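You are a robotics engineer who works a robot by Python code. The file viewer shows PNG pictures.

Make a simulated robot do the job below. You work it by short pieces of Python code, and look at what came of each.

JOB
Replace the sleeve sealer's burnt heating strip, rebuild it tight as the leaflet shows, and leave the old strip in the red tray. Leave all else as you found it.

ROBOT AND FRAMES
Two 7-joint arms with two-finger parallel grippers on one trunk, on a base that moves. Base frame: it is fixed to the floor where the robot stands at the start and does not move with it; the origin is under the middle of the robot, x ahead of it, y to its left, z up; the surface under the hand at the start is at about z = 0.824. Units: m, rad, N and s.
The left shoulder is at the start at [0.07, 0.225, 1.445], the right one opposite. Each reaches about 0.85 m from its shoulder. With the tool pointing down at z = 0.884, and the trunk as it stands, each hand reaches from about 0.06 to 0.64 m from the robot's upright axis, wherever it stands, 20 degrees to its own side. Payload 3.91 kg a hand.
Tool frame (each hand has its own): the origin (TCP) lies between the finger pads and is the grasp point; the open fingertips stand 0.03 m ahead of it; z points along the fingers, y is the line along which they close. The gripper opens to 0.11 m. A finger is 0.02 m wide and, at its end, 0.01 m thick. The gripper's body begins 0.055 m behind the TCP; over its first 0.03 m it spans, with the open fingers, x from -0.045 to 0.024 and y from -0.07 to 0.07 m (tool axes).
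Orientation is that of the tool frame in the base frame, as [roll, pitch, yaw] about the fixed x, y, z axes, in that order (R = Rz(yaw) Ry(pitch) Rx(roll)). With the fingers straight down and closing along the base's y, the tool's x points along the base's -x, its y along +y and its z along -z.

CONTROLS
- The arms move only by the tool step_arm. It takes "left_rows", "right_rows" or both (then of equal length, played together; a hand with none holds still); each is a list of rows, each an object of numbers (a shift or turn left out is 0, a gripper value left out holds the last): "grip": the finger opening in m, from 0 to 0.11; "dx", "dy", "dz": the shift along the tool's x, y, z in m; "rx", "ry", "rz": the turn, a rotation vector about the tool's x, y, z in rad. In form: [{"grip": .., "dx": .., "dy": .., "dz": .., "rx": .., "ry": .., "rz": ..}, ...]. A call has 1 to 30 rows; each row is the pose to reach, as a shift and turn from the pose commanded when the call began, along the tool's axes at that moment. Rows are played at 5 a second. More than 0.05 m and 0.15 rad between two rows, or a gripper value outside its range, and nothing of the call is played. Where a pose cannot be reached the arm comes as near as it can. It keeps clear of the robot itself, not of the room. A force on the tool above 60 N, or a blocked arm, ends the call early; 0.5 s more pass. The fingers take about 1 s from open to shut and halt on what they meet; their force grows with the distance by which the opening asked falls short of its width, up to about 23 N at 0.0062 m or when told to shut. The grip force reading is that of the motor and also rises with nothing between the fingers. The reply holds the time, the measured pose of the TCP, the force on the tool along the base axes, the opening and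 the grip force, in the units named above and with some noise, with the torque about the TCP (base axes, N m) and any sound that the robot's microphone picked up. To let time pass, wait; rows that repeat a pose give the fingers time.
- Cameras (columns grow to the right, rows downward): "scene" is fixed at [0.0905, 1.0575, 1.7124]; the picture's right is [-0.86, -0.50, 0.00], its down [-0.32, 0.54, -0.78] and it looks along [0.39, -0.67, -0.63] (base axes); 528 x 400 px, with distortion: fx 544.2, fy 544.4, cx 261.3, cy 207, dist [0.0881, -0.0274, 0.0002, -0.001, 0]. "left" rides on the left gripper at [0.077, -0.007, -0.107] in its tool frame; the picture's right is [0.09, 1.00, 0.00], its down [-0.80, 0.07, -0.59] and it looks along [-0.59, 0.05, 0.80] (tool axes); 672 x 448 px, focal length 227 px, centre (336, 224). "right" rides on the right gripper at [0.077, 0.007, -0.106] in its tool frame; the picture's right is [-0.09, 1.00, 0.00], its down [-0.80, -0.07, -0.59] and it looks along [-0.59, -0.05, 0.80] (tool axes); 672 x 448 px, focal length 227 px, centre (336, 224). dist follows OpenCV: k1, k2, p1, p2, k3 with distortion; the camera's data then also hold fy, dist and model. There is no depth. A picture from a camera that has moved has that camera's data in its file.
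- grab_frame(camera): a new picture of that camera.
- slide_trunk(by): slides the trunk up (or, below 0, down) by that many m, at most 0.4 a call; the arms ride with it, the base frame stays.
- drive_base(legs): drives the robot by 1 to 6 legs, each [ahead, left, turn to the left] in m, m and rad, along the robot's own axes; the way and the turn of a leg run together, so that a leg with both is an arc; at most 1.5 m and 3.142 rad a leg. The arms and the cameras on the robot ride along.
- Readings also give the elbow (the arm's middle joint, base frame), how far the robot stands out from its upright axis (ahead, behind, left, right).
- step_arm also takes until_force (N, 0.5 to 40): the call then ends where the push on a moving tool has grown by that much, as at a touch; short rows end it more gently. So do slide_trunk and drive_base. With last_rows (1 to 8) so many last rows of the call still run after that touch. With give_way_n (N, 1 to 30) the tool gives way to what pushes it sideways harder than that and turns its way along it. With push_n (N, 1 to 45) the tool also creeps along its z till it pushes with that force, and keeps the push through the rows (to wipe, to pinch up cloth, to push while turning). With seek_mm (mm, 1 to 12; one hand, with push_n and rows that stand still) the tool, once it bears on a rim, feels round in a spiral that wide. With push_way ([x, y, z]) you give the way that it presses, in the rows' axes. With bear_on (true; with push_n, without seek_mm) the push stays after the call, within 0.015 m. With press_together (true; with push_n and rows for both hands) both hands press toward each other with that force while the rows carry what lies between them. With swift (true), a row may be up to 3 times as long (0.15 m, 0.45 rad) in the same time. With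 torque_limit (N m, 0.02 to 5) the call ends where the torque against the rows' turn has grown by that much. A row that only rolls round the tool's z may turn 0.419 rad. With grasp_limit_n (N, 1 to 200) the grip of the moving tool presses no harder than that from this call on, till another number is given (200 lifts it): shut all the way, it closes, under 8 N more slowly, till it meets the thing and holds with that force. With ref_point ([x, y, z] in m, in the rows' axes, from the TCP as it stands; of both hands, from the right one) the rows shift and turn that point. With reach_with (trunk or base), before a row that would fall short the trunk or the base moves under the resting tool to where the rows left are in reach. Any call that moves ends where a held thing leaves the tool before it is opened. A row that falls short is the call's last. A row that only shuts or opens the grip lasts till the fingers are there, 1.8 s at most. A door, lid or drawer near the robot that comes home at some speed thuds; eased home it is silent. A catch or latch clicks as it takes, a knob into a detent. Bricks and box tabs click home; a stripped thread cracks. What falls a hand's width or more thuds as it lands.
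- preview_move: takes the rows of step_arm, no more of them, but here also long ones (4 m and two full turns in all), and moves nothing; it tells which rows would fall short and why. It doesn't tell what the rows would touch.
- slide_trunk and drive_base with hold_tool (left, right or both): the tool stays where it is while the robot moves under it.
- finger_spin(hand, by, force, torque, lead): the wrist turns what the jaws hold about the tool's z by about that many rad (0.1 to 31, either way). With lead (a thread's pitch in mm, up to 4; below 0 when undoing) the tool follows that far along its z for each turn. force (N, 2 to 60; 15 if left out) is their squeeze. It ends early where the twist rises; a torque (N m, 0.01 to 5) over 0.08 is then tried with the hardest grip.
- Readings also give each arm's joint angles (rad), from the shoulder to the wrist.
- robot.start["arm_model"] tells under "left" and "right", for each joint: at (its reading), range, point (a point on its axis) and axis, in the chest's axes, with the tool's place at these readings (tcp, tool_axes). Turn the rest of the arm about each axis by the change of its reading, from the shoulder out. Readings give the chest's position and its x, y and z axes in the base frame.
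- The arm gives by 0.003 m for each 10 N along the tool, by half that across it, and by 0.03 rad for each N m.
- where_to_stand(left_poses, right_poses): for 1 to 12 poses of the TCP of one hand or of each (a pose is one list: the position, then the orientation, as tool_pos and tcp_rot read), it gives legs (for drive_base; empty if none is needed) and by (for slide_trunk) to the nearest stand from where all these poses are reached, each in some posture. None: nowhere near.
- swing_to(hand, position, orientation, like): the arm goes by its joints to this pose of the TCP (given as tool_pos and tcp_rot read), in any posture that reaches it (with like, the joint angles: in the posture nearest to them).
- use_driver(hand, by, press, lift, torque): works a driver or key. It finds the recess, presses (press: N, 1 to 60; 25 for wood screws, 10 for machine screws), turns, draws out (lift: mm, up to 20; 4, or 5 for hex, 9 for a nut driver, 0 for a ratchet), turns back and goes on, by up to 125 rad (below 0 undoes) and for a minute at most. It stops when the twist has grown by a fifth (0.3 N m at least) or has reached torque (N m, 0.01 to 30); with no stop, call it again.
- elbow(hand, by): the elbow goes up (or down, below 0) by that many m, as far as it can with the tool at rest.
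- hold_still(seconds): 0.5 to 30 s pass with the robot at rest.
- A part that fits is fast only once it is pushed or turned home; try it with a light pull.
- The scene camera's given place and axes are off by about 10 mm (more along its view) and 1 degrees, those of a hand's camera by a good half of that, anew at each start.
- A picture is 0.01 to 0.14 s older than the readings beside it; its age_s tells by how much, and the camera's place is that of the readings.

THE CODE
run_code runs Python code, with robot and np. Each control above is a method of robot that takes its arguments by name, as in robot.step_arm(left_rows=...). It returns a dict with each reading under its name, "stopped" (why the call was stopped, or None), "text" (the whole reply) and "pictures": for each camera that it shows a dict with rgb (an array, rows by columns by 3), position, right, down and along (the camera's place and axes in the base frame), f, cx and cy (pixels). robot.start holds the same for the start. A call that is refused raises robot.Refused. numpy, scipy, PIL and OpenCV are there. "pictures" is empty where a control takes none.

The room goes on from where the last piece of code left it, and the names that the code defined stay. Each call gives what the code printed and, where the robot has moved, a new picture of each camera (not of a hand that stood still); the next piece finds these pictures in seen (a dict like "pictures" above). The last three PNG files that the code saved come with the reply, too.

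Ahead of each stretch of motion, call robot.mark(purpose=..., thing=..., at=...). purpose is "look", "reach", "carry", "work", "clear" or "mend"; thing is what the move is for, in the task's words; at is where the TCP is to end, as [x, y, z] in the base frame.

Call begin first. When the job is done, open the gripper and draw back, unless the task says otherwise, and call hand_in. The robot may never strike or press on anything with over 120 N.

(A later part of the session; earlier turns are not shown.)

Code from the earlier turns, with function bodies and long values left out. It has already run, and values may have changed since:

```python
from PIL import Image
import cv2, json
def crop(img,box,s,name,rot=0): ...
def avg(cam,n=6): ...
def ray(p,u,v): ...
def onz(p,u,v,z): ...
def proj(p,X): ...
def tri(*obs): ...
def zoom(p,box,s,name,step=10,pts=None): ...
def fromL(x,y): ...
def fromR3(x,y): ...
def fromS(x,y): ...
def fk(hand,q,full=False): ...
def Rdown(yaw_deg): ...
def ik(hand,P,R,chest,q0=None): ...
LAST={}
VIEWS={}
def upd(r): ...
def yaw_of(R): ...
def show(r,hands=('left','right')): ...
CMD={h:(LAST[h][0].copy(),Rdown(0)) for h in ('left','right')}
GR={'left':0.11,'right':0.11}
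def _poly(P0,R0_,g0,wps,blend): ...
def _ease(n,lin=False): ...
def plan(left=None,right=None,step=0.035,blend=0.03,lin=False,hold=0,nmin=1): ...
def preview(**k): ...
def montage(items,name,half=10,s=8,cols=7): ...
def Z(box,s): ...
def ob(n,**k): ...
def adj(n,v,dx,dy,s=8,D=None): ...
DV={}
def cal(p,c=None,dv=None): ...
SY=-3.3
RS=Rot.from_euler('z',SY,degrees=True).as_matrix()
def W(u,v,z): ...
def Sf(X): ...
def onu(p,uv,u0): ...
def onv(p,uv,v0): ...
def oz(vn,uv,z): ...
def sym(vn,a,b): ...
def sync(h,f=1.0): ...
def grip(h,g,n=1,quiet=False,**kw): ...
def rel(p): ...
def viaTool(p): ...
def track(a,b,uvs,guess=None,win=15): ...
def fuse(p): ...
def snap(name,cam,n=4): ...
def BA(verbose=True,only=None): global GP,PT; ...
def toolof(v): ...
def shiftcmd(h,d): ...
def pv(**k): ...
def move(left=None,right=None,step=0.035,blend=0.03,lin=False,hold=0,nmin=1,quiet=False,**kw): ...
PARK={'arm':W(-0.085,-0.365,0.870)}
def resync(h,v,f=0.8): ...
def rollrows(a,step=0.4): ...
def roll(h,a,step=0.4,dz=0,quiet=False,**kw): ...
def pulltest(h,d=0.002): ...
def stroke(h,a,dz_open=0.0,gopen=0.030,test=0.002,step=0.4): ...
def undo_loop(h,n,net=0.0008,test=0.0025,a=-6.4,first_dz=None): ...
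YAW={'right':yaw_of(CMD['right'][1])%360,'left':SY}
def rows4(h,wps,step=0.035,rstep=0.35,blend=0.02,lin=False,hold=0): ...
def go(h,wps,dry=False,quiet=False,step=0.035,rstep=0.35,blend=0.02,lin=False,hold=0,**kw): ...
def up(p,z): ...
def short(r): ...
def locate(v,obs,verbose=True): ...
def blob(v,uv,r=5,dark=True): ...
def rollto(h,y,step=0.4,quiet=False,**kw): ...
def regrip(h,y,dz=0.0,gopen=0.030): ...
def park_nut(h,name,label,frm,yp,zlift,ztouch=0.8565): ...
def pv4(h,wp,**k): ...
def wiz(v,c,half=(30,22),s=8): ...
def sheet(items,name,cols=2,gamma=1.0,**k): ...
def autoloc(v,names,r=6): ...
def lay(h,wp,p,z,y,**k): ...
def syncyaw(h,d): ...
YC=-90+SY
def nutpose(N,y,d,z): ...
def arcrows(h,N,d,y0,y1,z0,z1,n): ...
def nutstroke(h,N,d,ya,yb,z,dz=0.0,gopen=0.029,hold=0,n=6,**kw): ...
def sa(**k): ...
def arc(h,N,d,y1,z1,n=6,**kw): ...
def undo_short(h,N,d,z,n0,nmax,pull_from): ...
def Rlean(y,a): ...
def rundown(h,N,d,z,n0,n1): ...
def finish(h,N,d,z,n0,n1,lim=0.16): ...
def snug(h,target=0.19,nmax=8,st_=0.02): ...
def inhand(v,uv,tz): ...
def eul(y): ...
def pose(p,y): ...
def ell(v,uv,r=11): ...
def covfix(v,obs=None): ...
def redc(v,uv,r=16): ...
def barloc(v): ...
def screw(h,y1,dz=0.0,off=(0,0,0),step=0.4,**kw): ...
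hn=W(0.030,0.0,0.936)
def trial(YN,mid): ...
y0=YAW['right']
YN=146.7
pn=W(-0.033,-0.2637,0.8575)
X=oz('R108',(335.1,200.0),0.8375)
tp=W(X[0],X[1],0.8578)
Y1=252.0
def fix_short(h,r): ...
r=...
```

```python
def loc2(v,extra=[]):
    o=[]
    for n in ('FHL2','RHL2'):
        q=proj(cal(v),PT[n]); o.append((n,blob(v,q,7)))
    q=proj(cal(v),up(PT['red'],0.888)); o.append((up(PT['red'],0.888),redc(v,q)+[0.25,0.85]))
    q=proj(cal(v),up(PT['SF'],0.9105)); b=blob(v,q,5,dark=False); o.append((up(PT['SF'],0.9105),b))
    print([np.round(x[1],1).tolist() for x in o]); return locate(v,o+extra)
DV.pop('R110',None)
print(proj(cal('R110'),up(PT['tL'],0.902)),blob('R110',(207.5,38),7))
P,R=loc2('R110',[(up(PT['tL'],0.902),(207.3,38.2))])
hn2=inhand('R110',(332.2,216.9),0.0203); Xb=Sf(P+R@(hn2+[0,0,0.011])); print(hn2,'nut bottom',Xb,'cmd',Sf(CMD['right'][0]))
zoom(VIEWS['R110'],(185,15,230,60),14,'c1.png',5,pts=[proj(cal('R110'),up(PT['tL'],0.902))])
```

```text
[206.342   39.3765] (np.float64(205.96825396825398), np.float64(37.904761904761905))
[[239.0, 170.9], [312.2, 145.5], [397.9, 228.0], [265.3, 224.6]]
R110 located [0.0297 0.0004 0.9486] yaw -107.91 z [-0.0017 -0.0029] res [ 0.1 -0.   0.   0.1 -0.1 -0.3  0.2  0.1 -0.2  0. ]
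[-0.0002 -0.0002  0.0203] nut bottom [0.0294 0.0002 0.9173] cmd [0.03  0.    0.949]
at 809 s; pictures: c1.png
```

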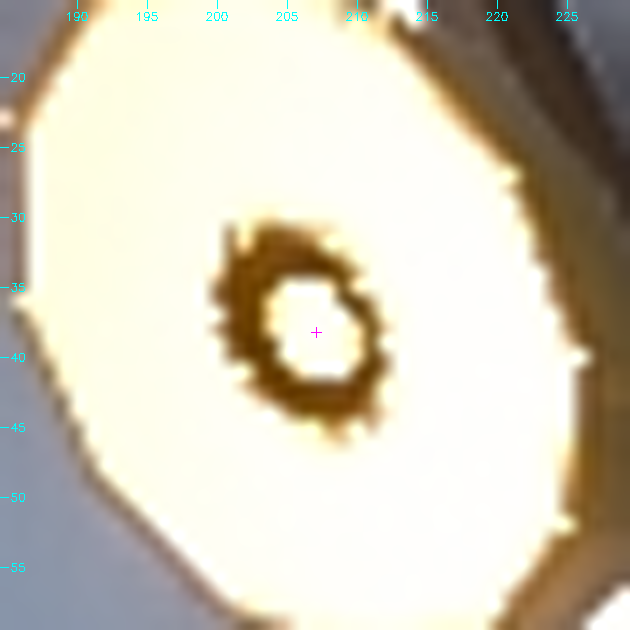

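```python
c=CMD['right'][0]+RS@np.array([0.0003,0.0,0])
r=go('right',[(up(c,0.929),Y1)],step=0.0025,lin=True,until_force=4)
v='R111'; snap(v,'right'); P,R=loc2(v); Xb=Sf(P+R@(hn2+[0,0,0.011])); print('nut bottom',Xb,blob(v,(332.2,216.9),5))
zoom(VIEWS[v],(230,130,390,280),6,'c1.png',10)
```

```text
t 811.4 stopped: stopped in row 7 (right hand): the force on the tool changed by as much as was asked; the commanded pose now lies on the row's line, as far along as the tool got
  right [0.5604 0.1142 0.9366] yaw -108.15 zaxis [-0.003 -0.003] F [0.6, -0.6, -4.5] T [0.03, 0.09, 0.01] w 0.0208 gf 23.4 q [ 0.03 -0.01 -0.34  1.54 -1.3  -1.57 -2.76]
  >> ["right joints allow a turn about the tool's z of: [6.283, -0.349]", "stopped in row 7 (right hand): the force on the tool changed by as much as was asked; the commanded pose now lies on the row's line, as far along as the tool got"]
   S [0.03   0.0005 0.9366] cmd [0.0302 0.     0.9366] meanF None
R111 T [0.0296 0.0007 0.9364] cmd [0.0302 0.     0.9366] cam-cmd [-1.   0.8 -0.4] read-cmd [-0.2  0.6 -0. ]
[[233.7, 179.0], [310.8, 152.6], [401.0, 236.8], [261.8, 234.9]]
R111 located [0.0299 0.0011 0.9359] yaw -108.06 z [-0.0038 -0.0032] res [-0.2  0.1  0.   0.   0.  -0.4  0.1  0.1]
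nut bottom [0.0295 0.0008 0.9046] (np.float64(332.1578947368421), np.float64(216.57894736842104))
at 811 s; pictures: scene, right, c1.png
```

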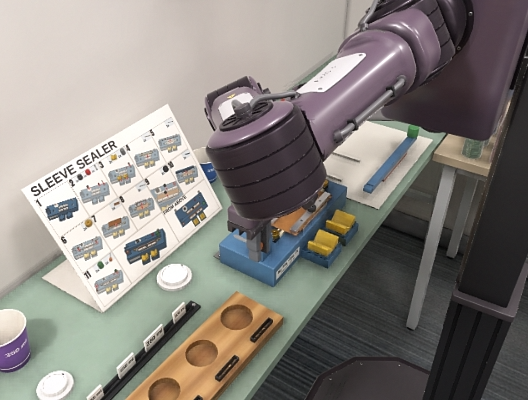

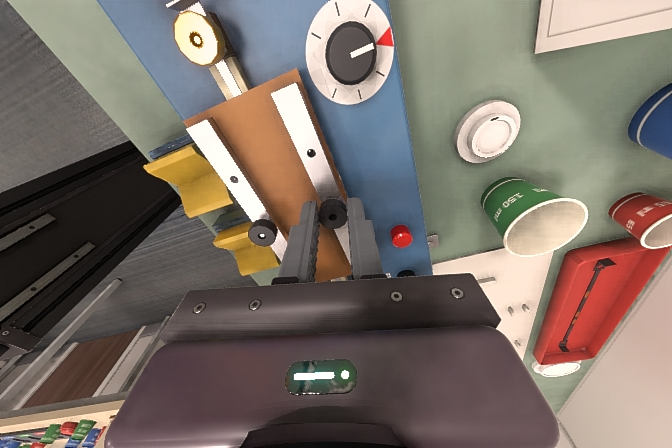

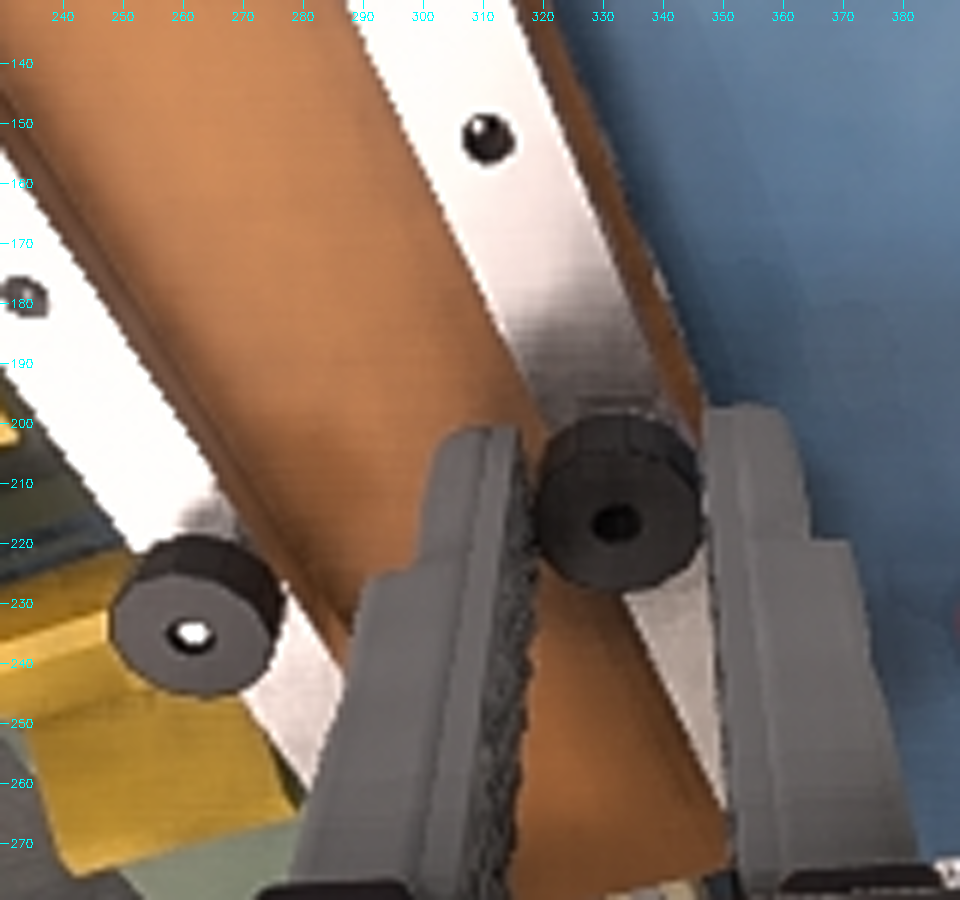

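```python
robot.mark(purpose='work',thing='rear black nut',at=list(map(float,W(0.030,0.0003,0.933))))
r=screw('right',-140,dz=-0.0009,off=(0.0001,0.0,-0.0015),torque_limit=0.2); tot=np.radians(Y1-YAW['right'])
if not (r['stopped'] or short(r)):
    for k in range(2):
        regrip('right',Y1,dz=0.0)
        r=screw('right',-140,dz=-0.0009,torque_limit=0.2); tot+=np.radians(Y1-YAW['right'])
        if r['stopped'] or short(r): break
print('total',tot,Sf(CMD['right'][0]))
v='R112'; snap(v,'right'); zoom(VIEWS[v],(230,130,390,280),6,'c1.png',10)
```

```text
->-140.0 S [0.0302 0.0002 0.9362] F [1.4, -1.6, -2.6] T [0.05, -0.09, 0.01] w 0.0208 q [ 0.01 -0.01 -0.76  1.56  1.24 -1.57  1.96] []
regrip w 0.0204 F [-0.6, 1.1, 0.3] S [0.0303 0.0008 0.9366]
  ->-140.0 S [0.0298 0.0015 0.9348] F [-2.1, 0.8, -0.1] T [-0.06, 0.06, -0.02] w 0.0204 q [-0.   -0.01 -0.74  1.57  1.19 -1.56  1.99] []
regrip w 0.0206 F [-2.0, 1.1, 0.8] S [0.0303 0.0005 0.9356]
  ->-140.0 S [0.0304 0.0018 0.9355] F [-0.8, -1.6, 0.0] T [-0.04, 0.1, 0.06] w 0.0206 q [-0.   -0.01 -0.74  1.56  1.19 -1.56  2.  ] []
total 20.525072003453314 [0.0303 0.     0.9324]
R112 T [0.0302 0.0009 0.9346] cmd [0.0303 0.     0.9324] cam-cmd [-0.2  0.1  1.3] read-cmd [0.2 1.8 3.1]
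at 836 s; pictures: scene, right, c1.png
```

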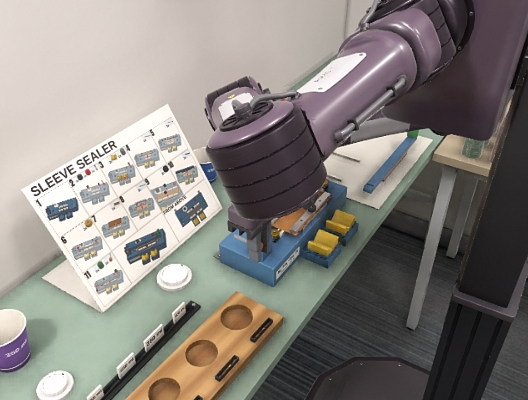

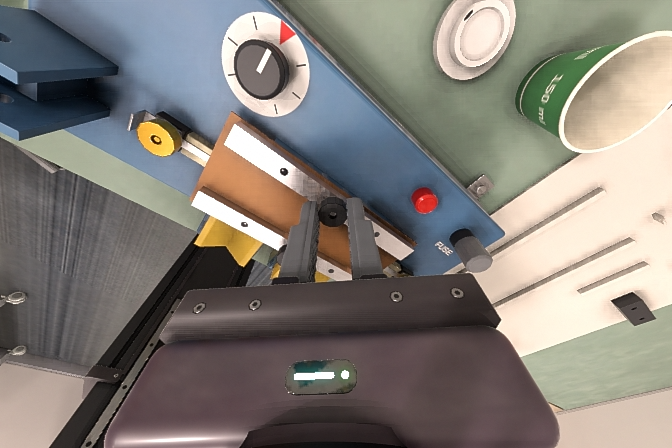

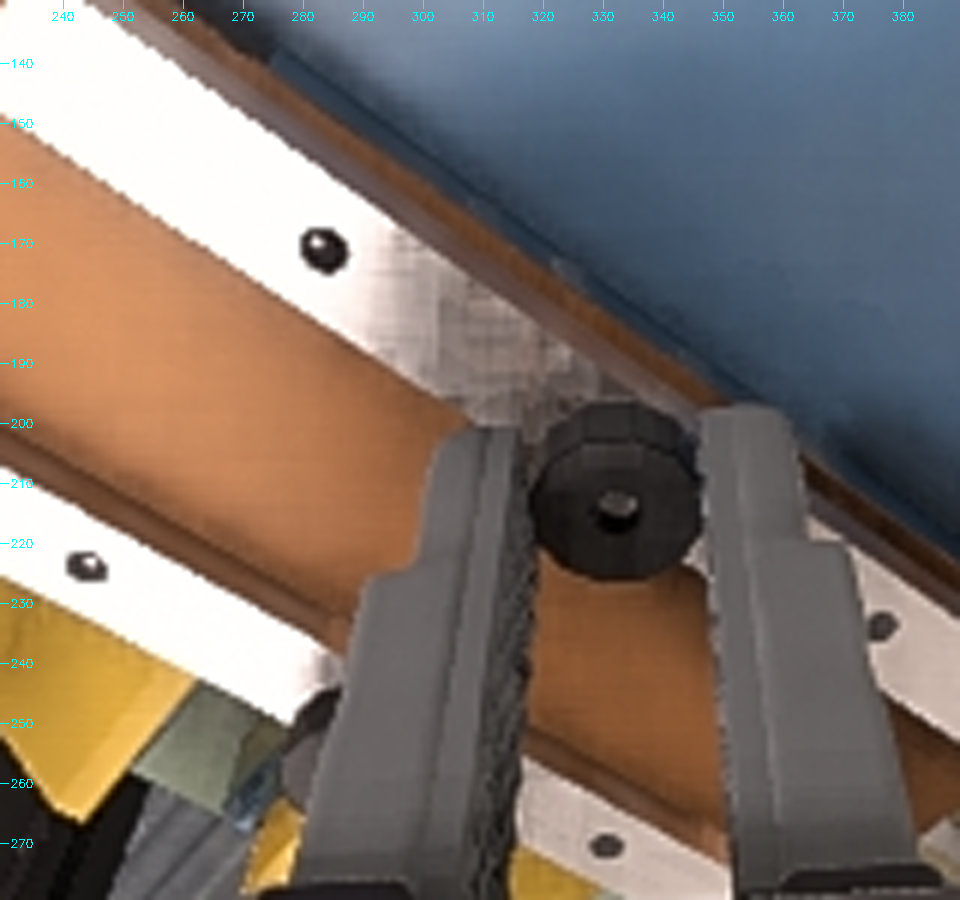

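```python
regrip('right',Y1,dz=-0.0003)
r=screw('right',Y1-235,dz=-0.0005,torque_limit=0.16)
if not r['stopped']:
    r=screw('right',-147,dz=-0.0003,step=0.1,torque_limit=0.16)
tot+=np.radians(Y1-YAW['right']); print('total',tot)
show(r,['right'])
if r['stopped']: print(snug('right',target=0.19,nmax=5))
v='R113'; snap(v,'right'); zoom(VIEWS[v],(300,185,365,245),14,'c1.png',5)
```

```text
regrip w 0.0209 F [-1.2, 1.1, -0.5] S [0.0301 0.0023 0.9339]
  ->17.0 S [0.0296 0.0007 0.9342] F [-1.9, 2.2, 1.2] T [-0.06, 0.02, 0.03] w 0.0209 q [-0.08  0.06 -0.66  1.67  0.53 -1.57 -0.16] []
  ended: stopped in row 21 (right hand): the torque grew by the amount asked; the commanded pose is now the measured one False
  ->-90.6 S [0.0295 0.0012 0.934 ] F [1.4, -1.0, 1.7] T [-0.09, 0.01, -0.07] w 0.0209 q [ 0.   -0.   -0.76  1.56  1.18 -1.56  1.16] []
total 26.504899705879744
t 850.5 stopped: stopped in row 21 (right hand): the torque grew by the amount asked; the commanded pose is now the measured one
  right [0.5599 0.1149 0.934 ] yaw -90.62 zaxis [-0.001 -0.009] F [1.4, -1.0, 1.7] T [-0.09, 0.01, -0.07] w 0.0209 gf 23.1 q [ 0.   -0.   -0.76  1.56  1.18 -1.56  1.16]
  >> ["right joints allow a turn about the tool's z of: [2.094, -6.283]", 'stopped in row 21 (right hand): the torque grew by the amount asked; the commanded pose is now the measured one']
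  snug 0 [-0.01, -0.07, 0.13] yaw -91.25 cmd -91.76 [-0.1, -0.1, -5.5] 0.0209 []
  snug 1 [0.0, 0.01, 0.16] yaw -92.28 cmd -92.91 [0.7, -1.1, -8.1] 0.0209 []
  snug 2 [-0.05, -0.01, 0.2] yaw -93.48 cmd -94.06 [-1.3, -1.1, -8.9] 0.0209 []
True
R113 T [0.0298 0.0005 0.9334] cmd [0.0295 0.0012 0.934 ] cam-cmd [-0.1 -0.9 -0.9] read-cmd [ 0.7 -0.5 -0.3]
at 852 s; pictures: scene, right, c1.png
```

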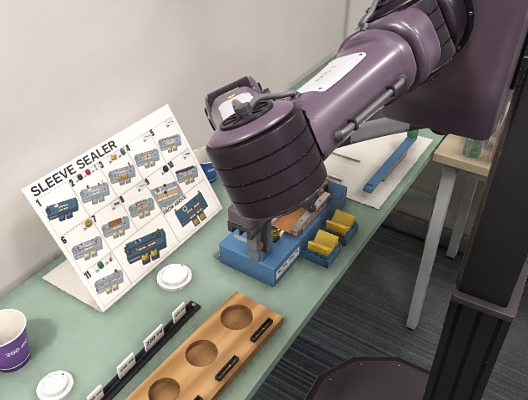

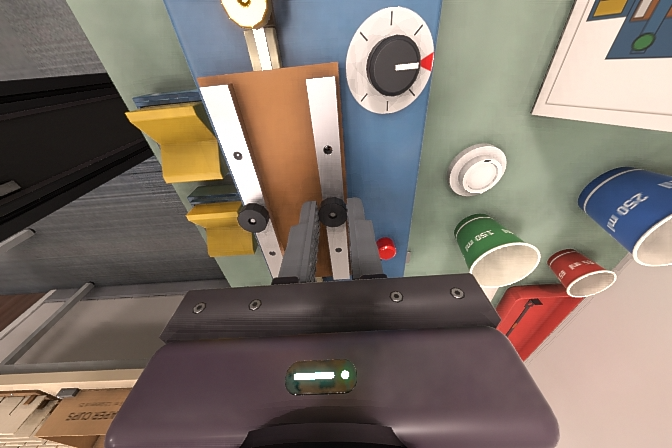

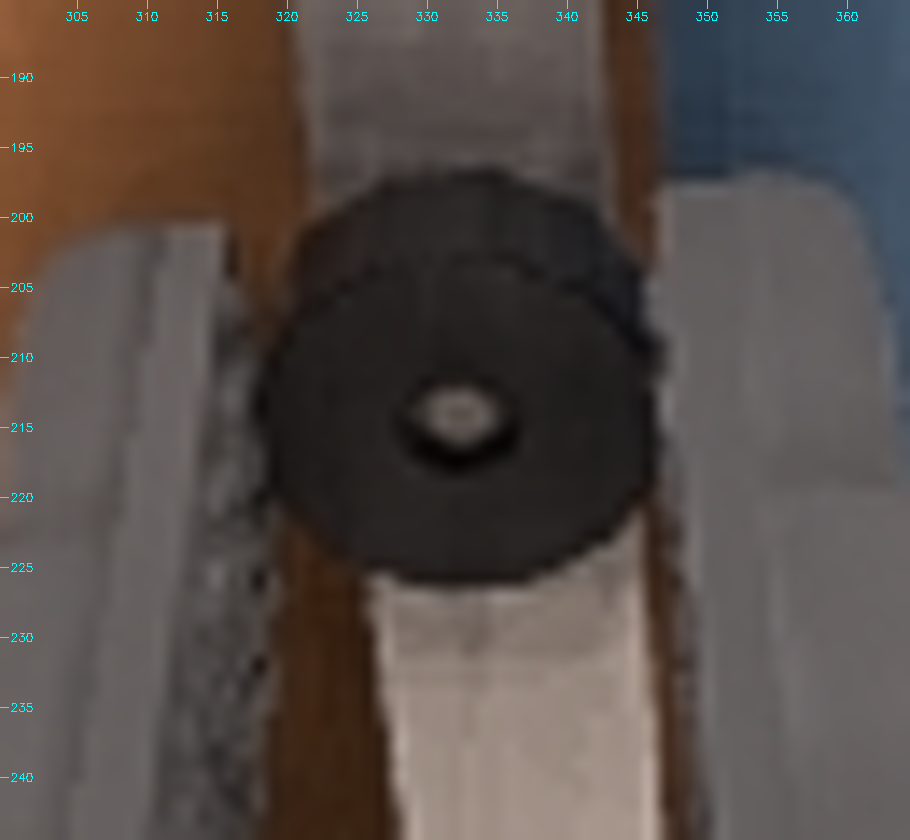

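```python
Image.fromarray(np.vstack([VIEWS['R3']['rgb'],VIEWS['R4']['rgb']])).save('c1.png')
Image.fromarray(np.vstack([VIEWS['L3']['rgb'],VIEWS['L4']['rgb']])).save('c2.png')
Image.fromarray(np.vstack([VIEWS['R5']['rgb'],VIEWS['L5']['rgb']])).save('c3.png')
for v in ('R2','R3','R4','R5','R6'): print(v,Sf(toolof(v)[0]),round(yaw_of(toolof(v)[1]),2),VIEWS[v]['grip'])
p0=CMD['right'][0].copy(); y0=YAW['right']; pa=up(PARK['arm'],0.871); ha=W(0.0005,0.024,0.9385)
A=[(up(p0,0.957),YC,0.03),(W(0.01,-0.2,0.955),YC,0.04),(W(-0.07,-0.36,0.925),YC),(up(pa,0.905),YC)]
print(pv4('right',A))
for nm,B in {'o':[(up(pa,0.90),YC),(W(-0.05,-0.365,0.93),YC),(W(-0.025,-0.26,0.985),YC),(up(ha,0.988),YC),(ha,YC)],
             'p':[(up(pa,0.90),YC),(W(-0.02,-0.365,0.94),YC),(W(0.01,-0.30,0.985),YC),(up(ha,0.988),YC),(ha,YC)]}.items():
    rows,_=rows4('right',A+[(pa,YC)]+B,step=0.055); print(nm,len(rows),robot.preview_move(right_rows=rows)['text'][:200])
```

```text
R2 [-0.0022  0.0211  0.9621] -93.25 0.0366
R3 [0.0008 0.0242 0.9387] -93.21 0.0213
R4 [-0.0001  0.0229  0.9882] -93.34 0.0213
R5 [-0.0844 -0.3642  0.8934] -93.26 0.0213
R6 [-0.0839 -0.3648  0.8719] -93.28 0.0213
16 every row is in reach
o 21 right hand would fall short: row 12, 13, 14, 15, 16, 17, 18, 19, 20, 21 (row 12: the arm would meet the robot's body; short by 0.036 m and 0.0 rad; another posture of the arm reaches the last pose; wi
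p 22 right hand would fall short: row 13, 14, 15, 16, 17, 18, 19, 20, 21, 22 (row 13: the arm would meet the robot's body; short by 0.05 m and 0.0 rad; another posture of the arm reaches the last pose; wit
at 852 s; pictures: scene, c1.png, c2.png, c3.png
```

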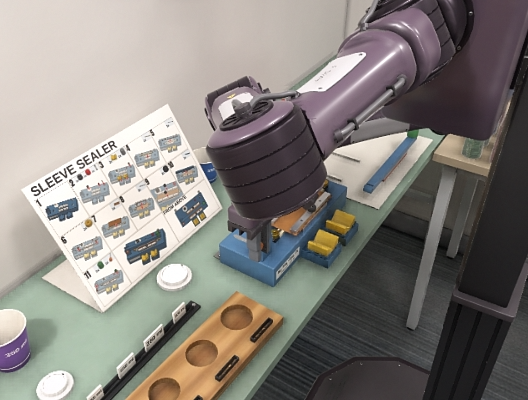

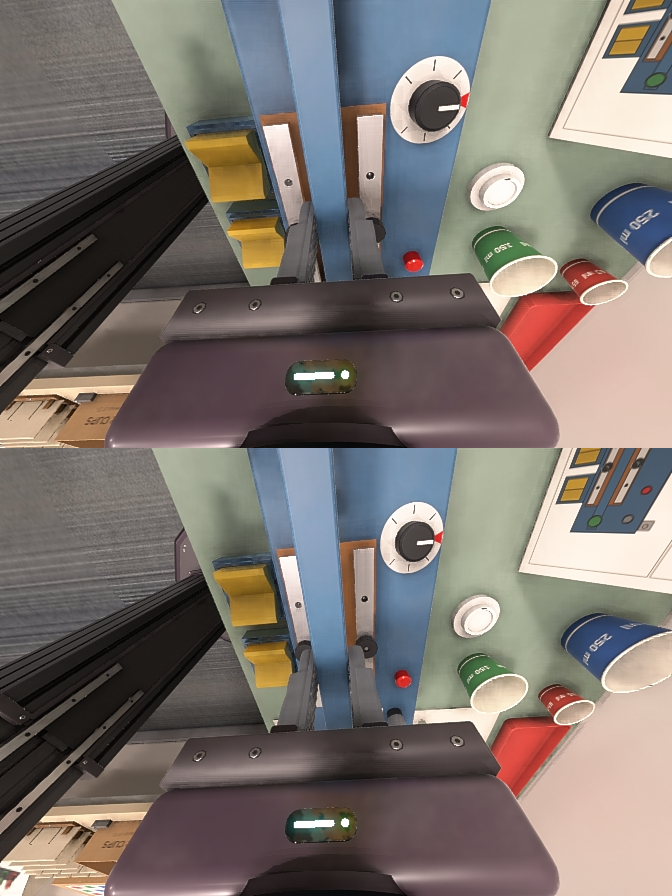

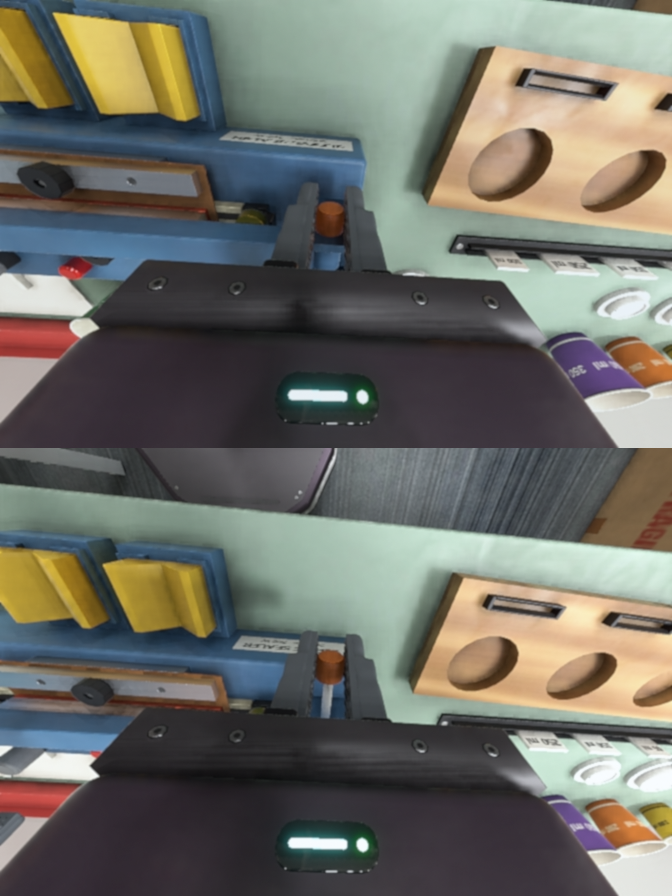

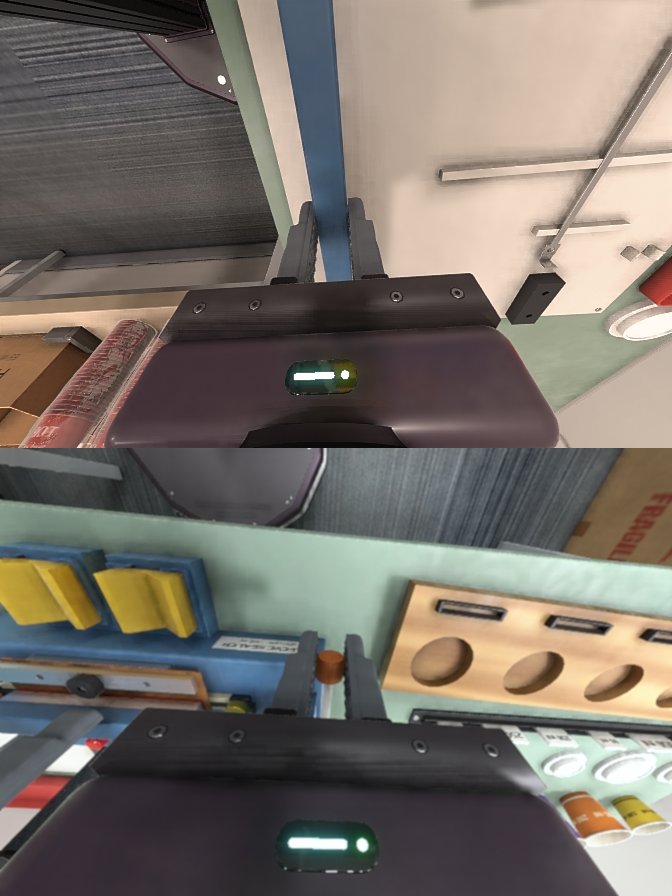

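```python
for zc in (0.966,0.972):
  for nm,B in {'o':[(up(pa,0.895),YC),(W(-0.05,-0.365,0.93),YC),(W(-0.02,-0.33,zc),YC),(up(ha,zc),YC),(ha,YC)],
             'p':[(up(pa,0.895),YC),(W(-0.02,-0.38,0.93),YC),(W(0.02,-0.35,zc),YC),(W(0.02,-0.15,zc),YC),(up(ha,zc),YC),(ha,YC)],
             'q':[(up(pa,0.895),YC),(W(-0.03,-0.40,0.92),YC),(W(0.0,-0.36,0.945),YC),(W(0.0,-0.28,zc-0.008),YC),(W(0.0,-0.05,zc),YC),(up(ha,zc),YC),(ha,YC)]}.items():
    rows,_=rows4('right',A+[(pa,YC)]+B,step=0.048); print(zc,nm,len(rows),robot.preview_move(right_rows=rows)['text'][:160])
fk=W(0,0.176,0.921)
for v in VIEWS:
    if v[0] in 'RL' and 'tool' in VIEWS[v]:
        c=cal(v); q=proj(c,fk); dist=np.linalg.norm(c['position']-fk)
        if 20<q[0]<650 and 20<q[1]<(270 if 170<q[0]<500 else 420) and (fk-c['position'])@c['along']>0 and dist<0.28: print(v,q.round(0),round(dist,3),Sf(c['position']))
```

```text
0.966 o 24 right hand would fall short: row 10, 11, 12 (row 10: the arm would meet the robot's body; short by 0.046 m and 0.0 rad; another posture of the arm reaches the l
0.966 p 24 right hand would fall short: row 9, 10, 11, 12 (row 9: the arm would meet the robot's body; short by 0.018 m and 0.0 rad; another posture of the arm reaches the
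0.966 q 24 right hand would fall short: row 9, 10, 11, 12 (row 9: the arm would meet the robot's body; short by 0.017 m and 0.0 rad; another posture of the arm reaches the
0.972 o 24 right hand would fall short: row 10, 11, 12 (row 10: the arm would meet the robot's body; short by 0.047 m and 0.0 rad; another posture of the arm reaches the l
0.972 p 25 right hand would fall short: row 10, 11, 12 (row 10: the arm would meet the robot's body; short by 0.047 m and 0.0 rad; another posture of the arm reaches the l
0.972 q 25 right hand would fall short: row 10, 11, 12, 13 (row 10: the arm would meet the robot's body; short by 0.047 m and 0.0 rad; another posture of the arm reaches t
L0 [328. 201.] 0.243 [-0.1216  0.1681  1.1317]
L1 [331. 216.] 0.193 [-0.1073  0.171   1.0812]
L2 [327. 253.] 0.157 [-0.1075  0.1735  1.0358]
L3 [326. 250.] 0.156 [-0.105   0.1743  1.0362]
L9 [295. 268.] 0.231 [-0.1686  0.203   1.0769]
R13 [ 55. 211.] 0.232 [ 0.062  -0.0102  1.0447]
L10 [298. 257.] 0.242 [-0.1687  0.202   1.0932]
L11 [297. 257.] 0.243 [-0.1692  0.2032  1.0937]
L12 [298. 257.] 0.243 [-0.169   0.2021  1.0931]
R47 [387. 259.] 0.198 [-0.0741  0.0531  1.0573]
R53 [336. 257.] 0.186 [-0.0116  0.0464  1.0533]
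R55 [337. 254.] 0.185 [-0.0099  0.0488  1.0552]
R68 [416. 267.] 0.187 [0.0499 0.0417 1.0417]
R70 [293. 263.] 0.201 [0.0587 0.0413 1.0586]
at 852 s; pictures: scene
```

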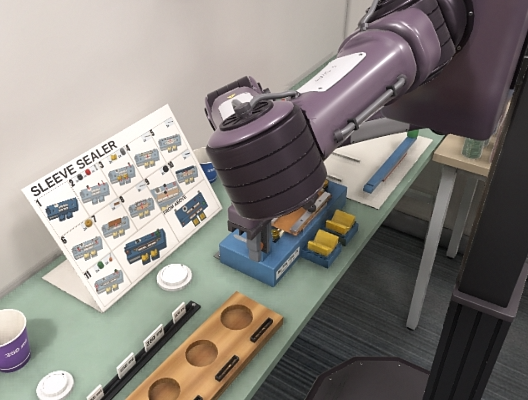

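```python
def chain(h,segs):
    """preview several go() calls in a row"""
    sv=(CMD[h],YAW[h],GR[h]); P0,R0_=CMD[h]; y0=YAW[h]; allr=[]
    for wps,k in segs:
        rows,(P,y,g)=rows4(h,wps,**k); Pc,Rc=CMD[h]
        for w in rows:
            d=R0_.T@(Pc+Rc@np.array([w['dx'],w['dy'],w['dz']])-P0)
            allr.append(dict(dx=float(d[0]),dy=float(d[1]),dz=float(d[2]),rz=float(w['rz']-np.radians(YAW[h]-y0))))
        CMD[h]=(P.copy(),Rdown(y)); YAW[h]=y
    CMD[h],YAW[h],GR[h]=sv
    return len(allr),robot.preview_move(**{h+'_rows':allr[:30]})['text'][:220]
zc=0.967
for nmA,A in {'A1':[(up(p0,0.957),YC,0.03),(W(0.01,-0.2,0.955),YC,0.04),(W(-0.07,-0.36,0.925),YC),(up(pa,0.905),YC),(pa,YC)],
              'A2':[(up(p0,0.955),YC,0.03),(W(0.01,-0.17,0.953),YC,0.04),(W(-0.04,-0.30,0.915),YC),(up(pa,0.903),YC),(pa,YC)]}.items():
  for nm,B in {'o':[(up(pa,0.895),YC),(W(-0.05,-0.365,0.93),YC),(W(-0.02,-0.33,zc),YC),(up(ha,zc),YC)],
             'q':[(up(pa,0.89),YC),(W(-0.01,-0.39,0.915),YC),(W(0.0,-0.36,0.95),YC),(W(0.0,-0.28,zc-0.006),YC),(W(0.0,-0.05,zc),YC),(up(ha,zc),YC)]}.items():
    print(nmA,nm,chain('right',[(A,dict(step=0.04)),(B,dict(step=0.04))]))
zoom(VIEWS['R112'],(0,0,150,150),6,'c1.png',10,pts=[proj(cal('R112'),W(u,0.176,0.921)) for u in (-0.018,-0.012,0.012,0.018)])
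snap('L19','left'); c=cal('L19'); q=proj(c,fk); print(q)
zoom(VIEWS['L19'],(int(q[0])-45,int(q[1])-40,int(q[0])+45,int(q[1])+40),10,'c2.png',10,pts=[proj(c,W(u,0.176,0.921)) for u in (-0.018,-0.012,0.012,0.018)])
q=proj(cal('L12'),fk); zoom(VIEWS['L12'],(int(q[0])-45,int(q[1])-50,int(q[0])+45,int(q[1])+30),10,'c3.png',10,pts=[proj(cal('L12'),W(u,0.176,0.921)) for u in (-0.018,-0.012,0.012,0.018)])
```

```text
A1 o (31, "right hand would fall short: row 19, 20, 21, 22, 23, 24, 25, 26, 27, 28, 29, 30 (row 19: the arm would meet the robot's body; short by 0.012 m and 0.0 rad; another posture of the arm reaches the last pose; with reach_wit")
A1 q (32, "right hand would fall short: row 21, 22, 23, 24, 25, 26, 27, 28, 29, 30 (row 21: the arm would meet the robot's body; short by 0.013 m and 0.0 rad; another posture of the arm reaches the last pose; with reach_with the ro")
A2 o (31, "right hand would fall short: row 19, 20, 21, 22, 23, 24, 25, 26, 27, 28, 29, 30 (row 19: the arm would meet the robot's body; short by 0.012 m and 0.0 rad; another posture of the arm reaches the last pose; with reach_wit")
A2 q (32, "right hand would fall short: row 21, 22, 23, 24, 25, 26, 27, 28, 29, 30 (row 21: the arm would meet the robot's body; short by 0.015 m and 0.0 rad; another posture of the arm reaches the last pose; with reach_with the ro")
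L19 T [-0.1014  0.3331  1.0837] cmd [-0.1021  0.3355  0.9871] cam-cmd [ 1.6 -2.5 96.9] read-cmd [-0.4 -2.3 96.3]
[214.2316 205.6408]
at 852 s; pictures: scene, c1.png, c2.png, c3.png
```

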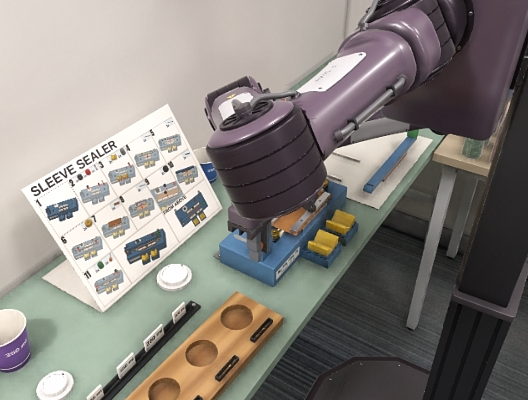

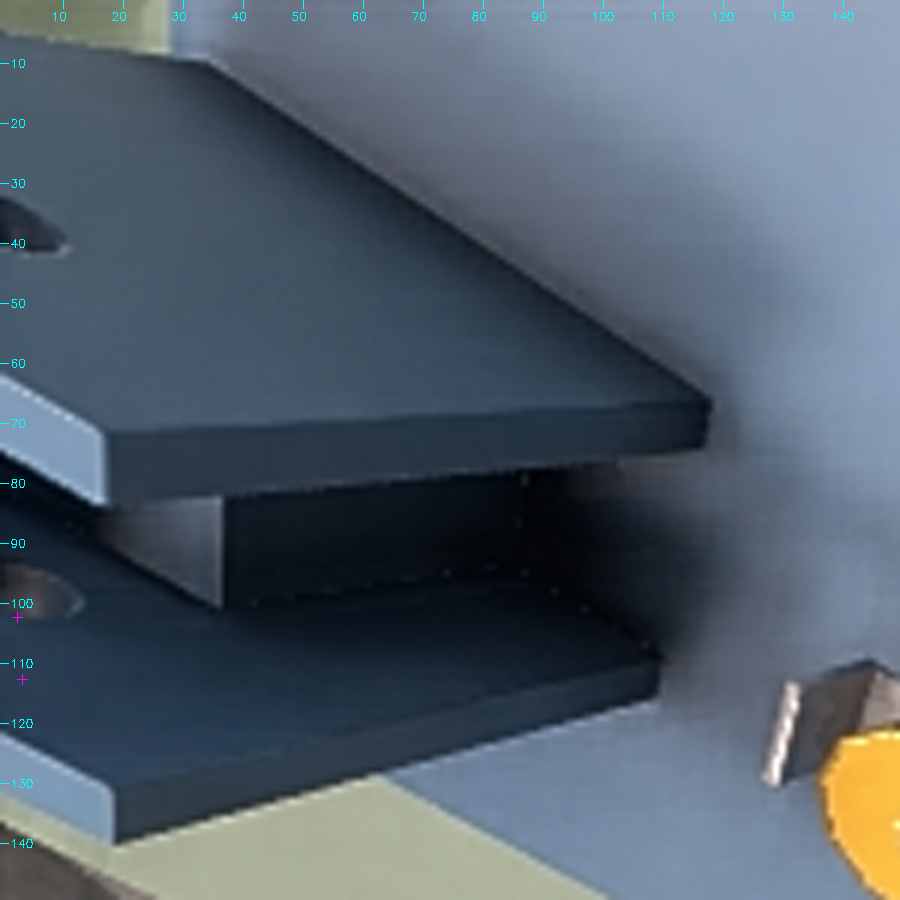

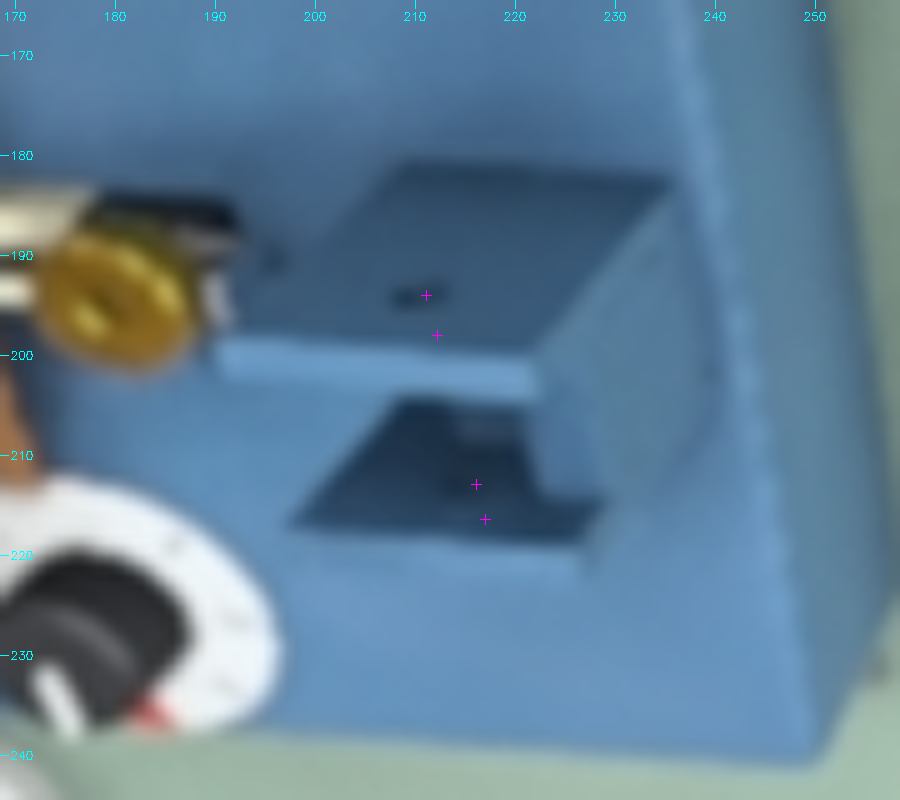

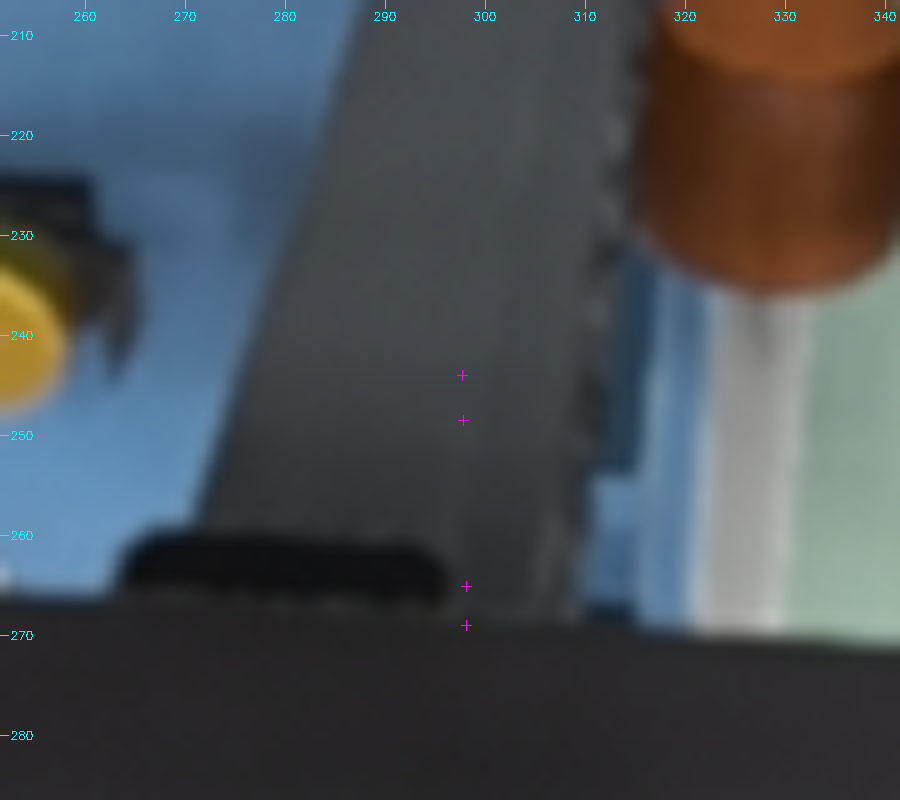

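```python
def emul(dx,dy,zc=0.972):
    o=np.array([-dx,-dy,0.0]); S=lambda p:p+o
    A=[(up(p0,0.957),YC),(S(W(-0.04,-0.2,0.955)),YC),(S(W(-0.08,-0.35,0.93)),YC),(S(up(pa,0.905)),YC),(S(pa),YC)]
    B=[(S(up(pa,0.92)),YC),(S(W(-0.05,-0.35,zc)),YC),(S(W(0,-0.1,zc)),YC),(S(up(ha,zc)),YC),(S(ha),YC)]
    return chain('right',[(A,dict(step=0.048,lin=True)),(B,dict(step=0.048,lin=True))])
for d in ((-0.06,0),(-0.08,0),(-0.10,0),(-0.12,0),(-0.06,-0.06),(-0.08,-0.06),(-0.10,-0.05),(0,-0.13)): print(d,emul(*d))
print(LAST['r']['text'][-420:])
Image.fromarray(cv2.resize(VIEWS['L19']['rgb'],None,fx=1.5,fy=1.5)).save('c1.png')
```

```text
(-0.06, 0) (21, "right hand would fall short: row 12 (row 12: the arm would meet the robot's body; short by 0.009 m and 0.0 rad; another posture of the arm reaches the last pose; with reach_with the robot looks for a place from which the")
(-0.08, 0) (21, 'every row is in reach')
(-0.1, 0) (21, 'every row is in reach')
(-0.12, 0) (21, 'every row is in reach')
(-0.06, -0.06) (19, "right hand would fall short: row 10, 11, 12 (row 10: the arm would meet the robot's body; short by 0.022 m and 0.0 rad; another posture of the arm reaches the last pose; with reach_with the robot looks for a place from w")
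(-0.08, -0.06) (19, 'every row is in reach')
(-0.1, -0.05) (20, 'every row is in reach')
(0, -0.13) (19, 'every row is in reach')
t angles: [0.007, -0.002, -0.77, 1.557, 1.204, -1.566, 1.197]
right_elbow: [0.2846, -0.051, 1.1474]
right joints allow a turn about the tool's z of: [2.094, -6.283]
trunk travel left (down, up): [-0.943, -0.003]
robot x, y, heading: [0.2021, 0.1579, 0.001]
stands out: [0.42, 0.265, 0.594, 0.289]
chest position: [0.2022, 0.1611, 1.4481]
chest axes: [[1.0, -0.0002, -0.003], [0.0002, 1.0, -0.0014], [0.003, 0.0014, 1.0]]
at 852 s; pictures: scene, c1.png
```

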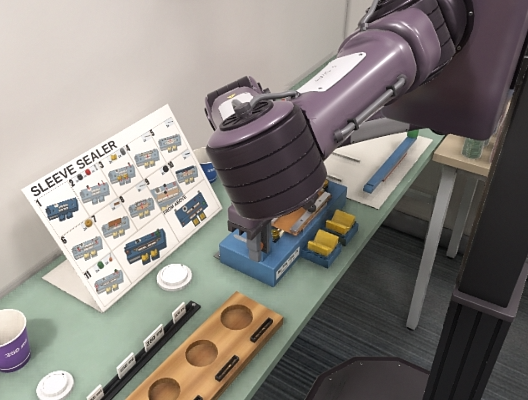

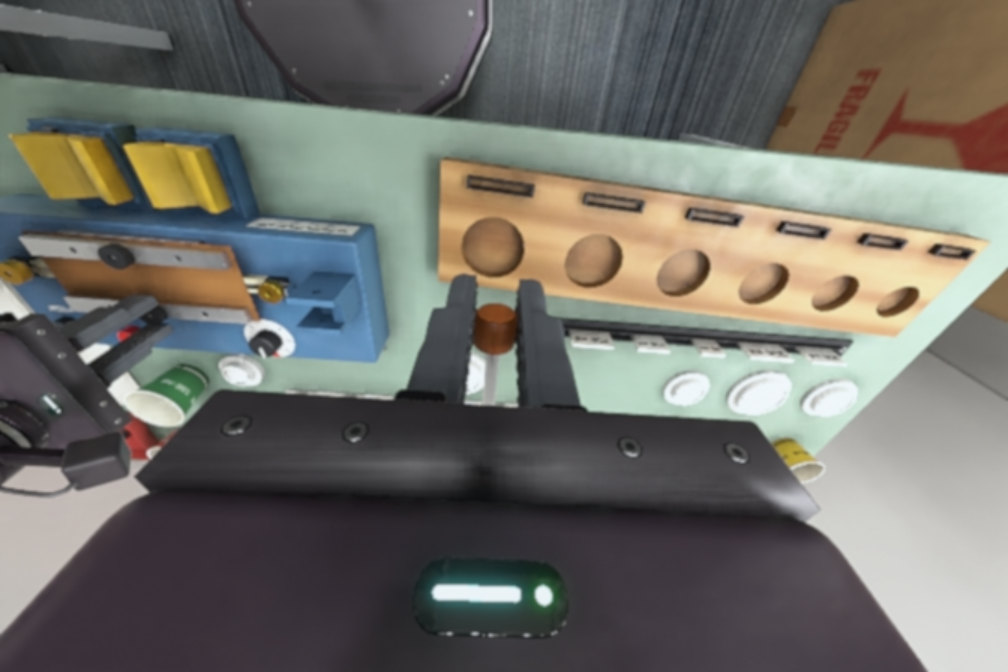

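```python
robot.mark(purpose='clear',thing='rear black nut',at=list(map(float,up(CMD['right'][0],0.957))))
r=grip('right',0.030,quiet=True)
p0=CMD['right'][0].copy()
r=go('right',[(up(p0,0.957),YC,0.034)],step=0.02)
robot.mark(purpose='reach',thing='sealer arm',at=list(map(float,pa)))
r=upd(robot.drive_base(legs=[[-0.11,0,0]],hold_tool='left')); show(r)
print([l for l in r['text'].split('\n') if l.startswith(('robot','trunk'))])
for h in ('left','right'): print(h,Sf(LAST[h][0]))
```

```text
t 856.0 stopped: None
  right [0.5611 0.1148 0.9581] yaw -93.14 zaxis [ 0.    -0.006] F [-0.4, -0.4, -0.7] T [-0.01, 0.01, 0.0] w 0.0345 gf 0.0 q [ 0.06  0.09 -0.86  1.64  1.17 -1.69  1.32]
  >> ["right joints allow a turn about the tool's z of: [1.92, -5.76]"]
   S [0.0307 0.0012 0.9581] cmd [0.0295 0.0012 0.957 ] meanF None
t 859.0 stopped: None
  left [0.4477 0.4528 1.0892] yaw -3.30 zaxis [-0.003 -0.004] F [0.5, -0.8, 0.0] T [0.02, 0.01, 0.02] w 0.017 gf 23.2 q [ 1.09  1.26 -1.37  2.11 -1.42 -0.25  2.33]
  right [0.4522 0.1159 0.9591] yaw -93.14 zaxis [ 0.    -0.006] F [-0.5, -0.1, -0.2] T [0.02, -0.02, 0.01] w 0.0345 gf 0.1 q [ 0.06  0.1  -0.86  1.65  1.17 -1.69  1.32]
['trunk travel left (down, up): [-0.942, -0.002]', 'robot x, y, heading: [0.0877, 0.1583, -0.002]']
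left [-0.102   0.3321  1.0892]
right [-0.0781 -0.004   0.9591]
at 859 s; pictures: scene, right, left
```

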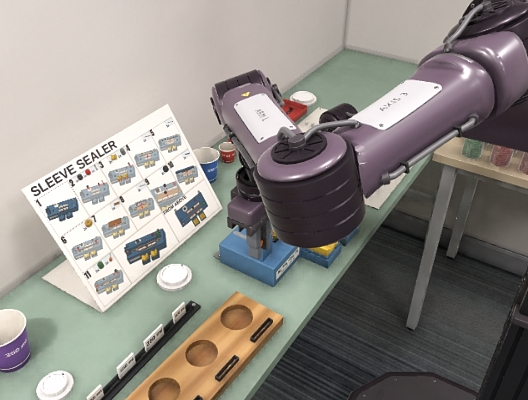

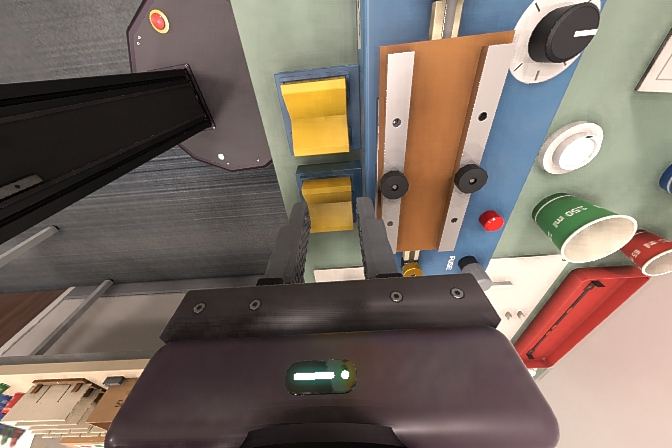

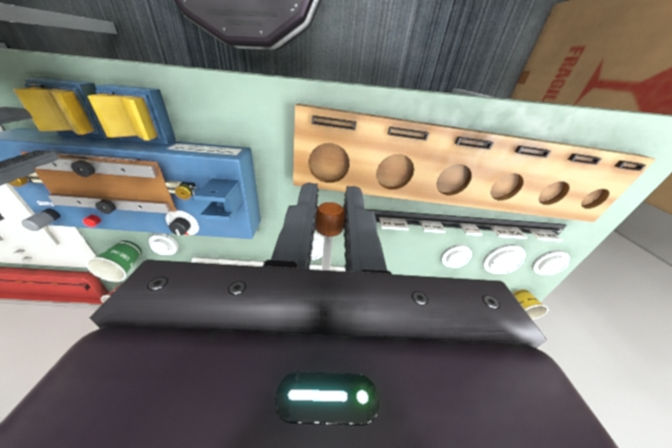

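```python
YAW['right']=YC+(yaw_of(LAST['right'][1])+93.14)-0.0; CMD['right']=(LAST['right'][0].copy(),Rdown(YAW['right']))
CMD['left']=(LAST['left'][0].copy(),Rdown(SY)); YAW['left']=SY
snap('R114','right'); barloc('R114')
eye0=W(-0.0735,-0.213,0.853)
obs=[]
for v in ('R74','R75','R76','R77','R80','R99','R100','R108'):
    q=proj(cal(v),eye0); b=blob(v,q,7); print(v,q.round(1),np.round(b,1))
    obs.append((v,b))
ims=[]
for v,b in obs:
    zoom(VIEWS[v],(int(b[0])-25,int(b[1])-25,int(b[0])+25,int(b[1])+25),6,'t.png',10,pts=[b]); ims.append(np.array(Image.open('t.png')))
Image.fromarray(np.vstack([np.hstack(ims[:4]),np.hstack(ims[4:])])).save('c1.png')
```

```text
R114 T [-0.0789 -0.0049  0.9596] cmd [-0.0781 -0.004   0.9591] cam-cmd [-1.6 -1.8  0.9] read-cmd [0. 0. 0.]
['FHL2', 'FHR2', 'RHL2', 'RHR2']
R114 located [-0.08   -0.0047  0.9588] yaw -93.14 z [-0.0016 -0.0061] res [-0.2 -0.1  0.1  0.1 -0.1  0.1  0.2 -0.2]
R74 [468.6 187.6] [467.9 186.8]
R75 [491.9 215.9] [492.7 214.5]
R76 [462.8 141.9] [464.1 140.6]
R77 [472.8 144.6] [474.6 145.4]
R80 [475.3 129.8] [477.7 127.9]
R99 [333.6 243.4] [334.9 242.4]
R100 [334.8 268. ] [336.  269.5]
R108 [316.8 266.4] [316.  267.7]
at 859 s; pictures: t.png, c1.png
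```

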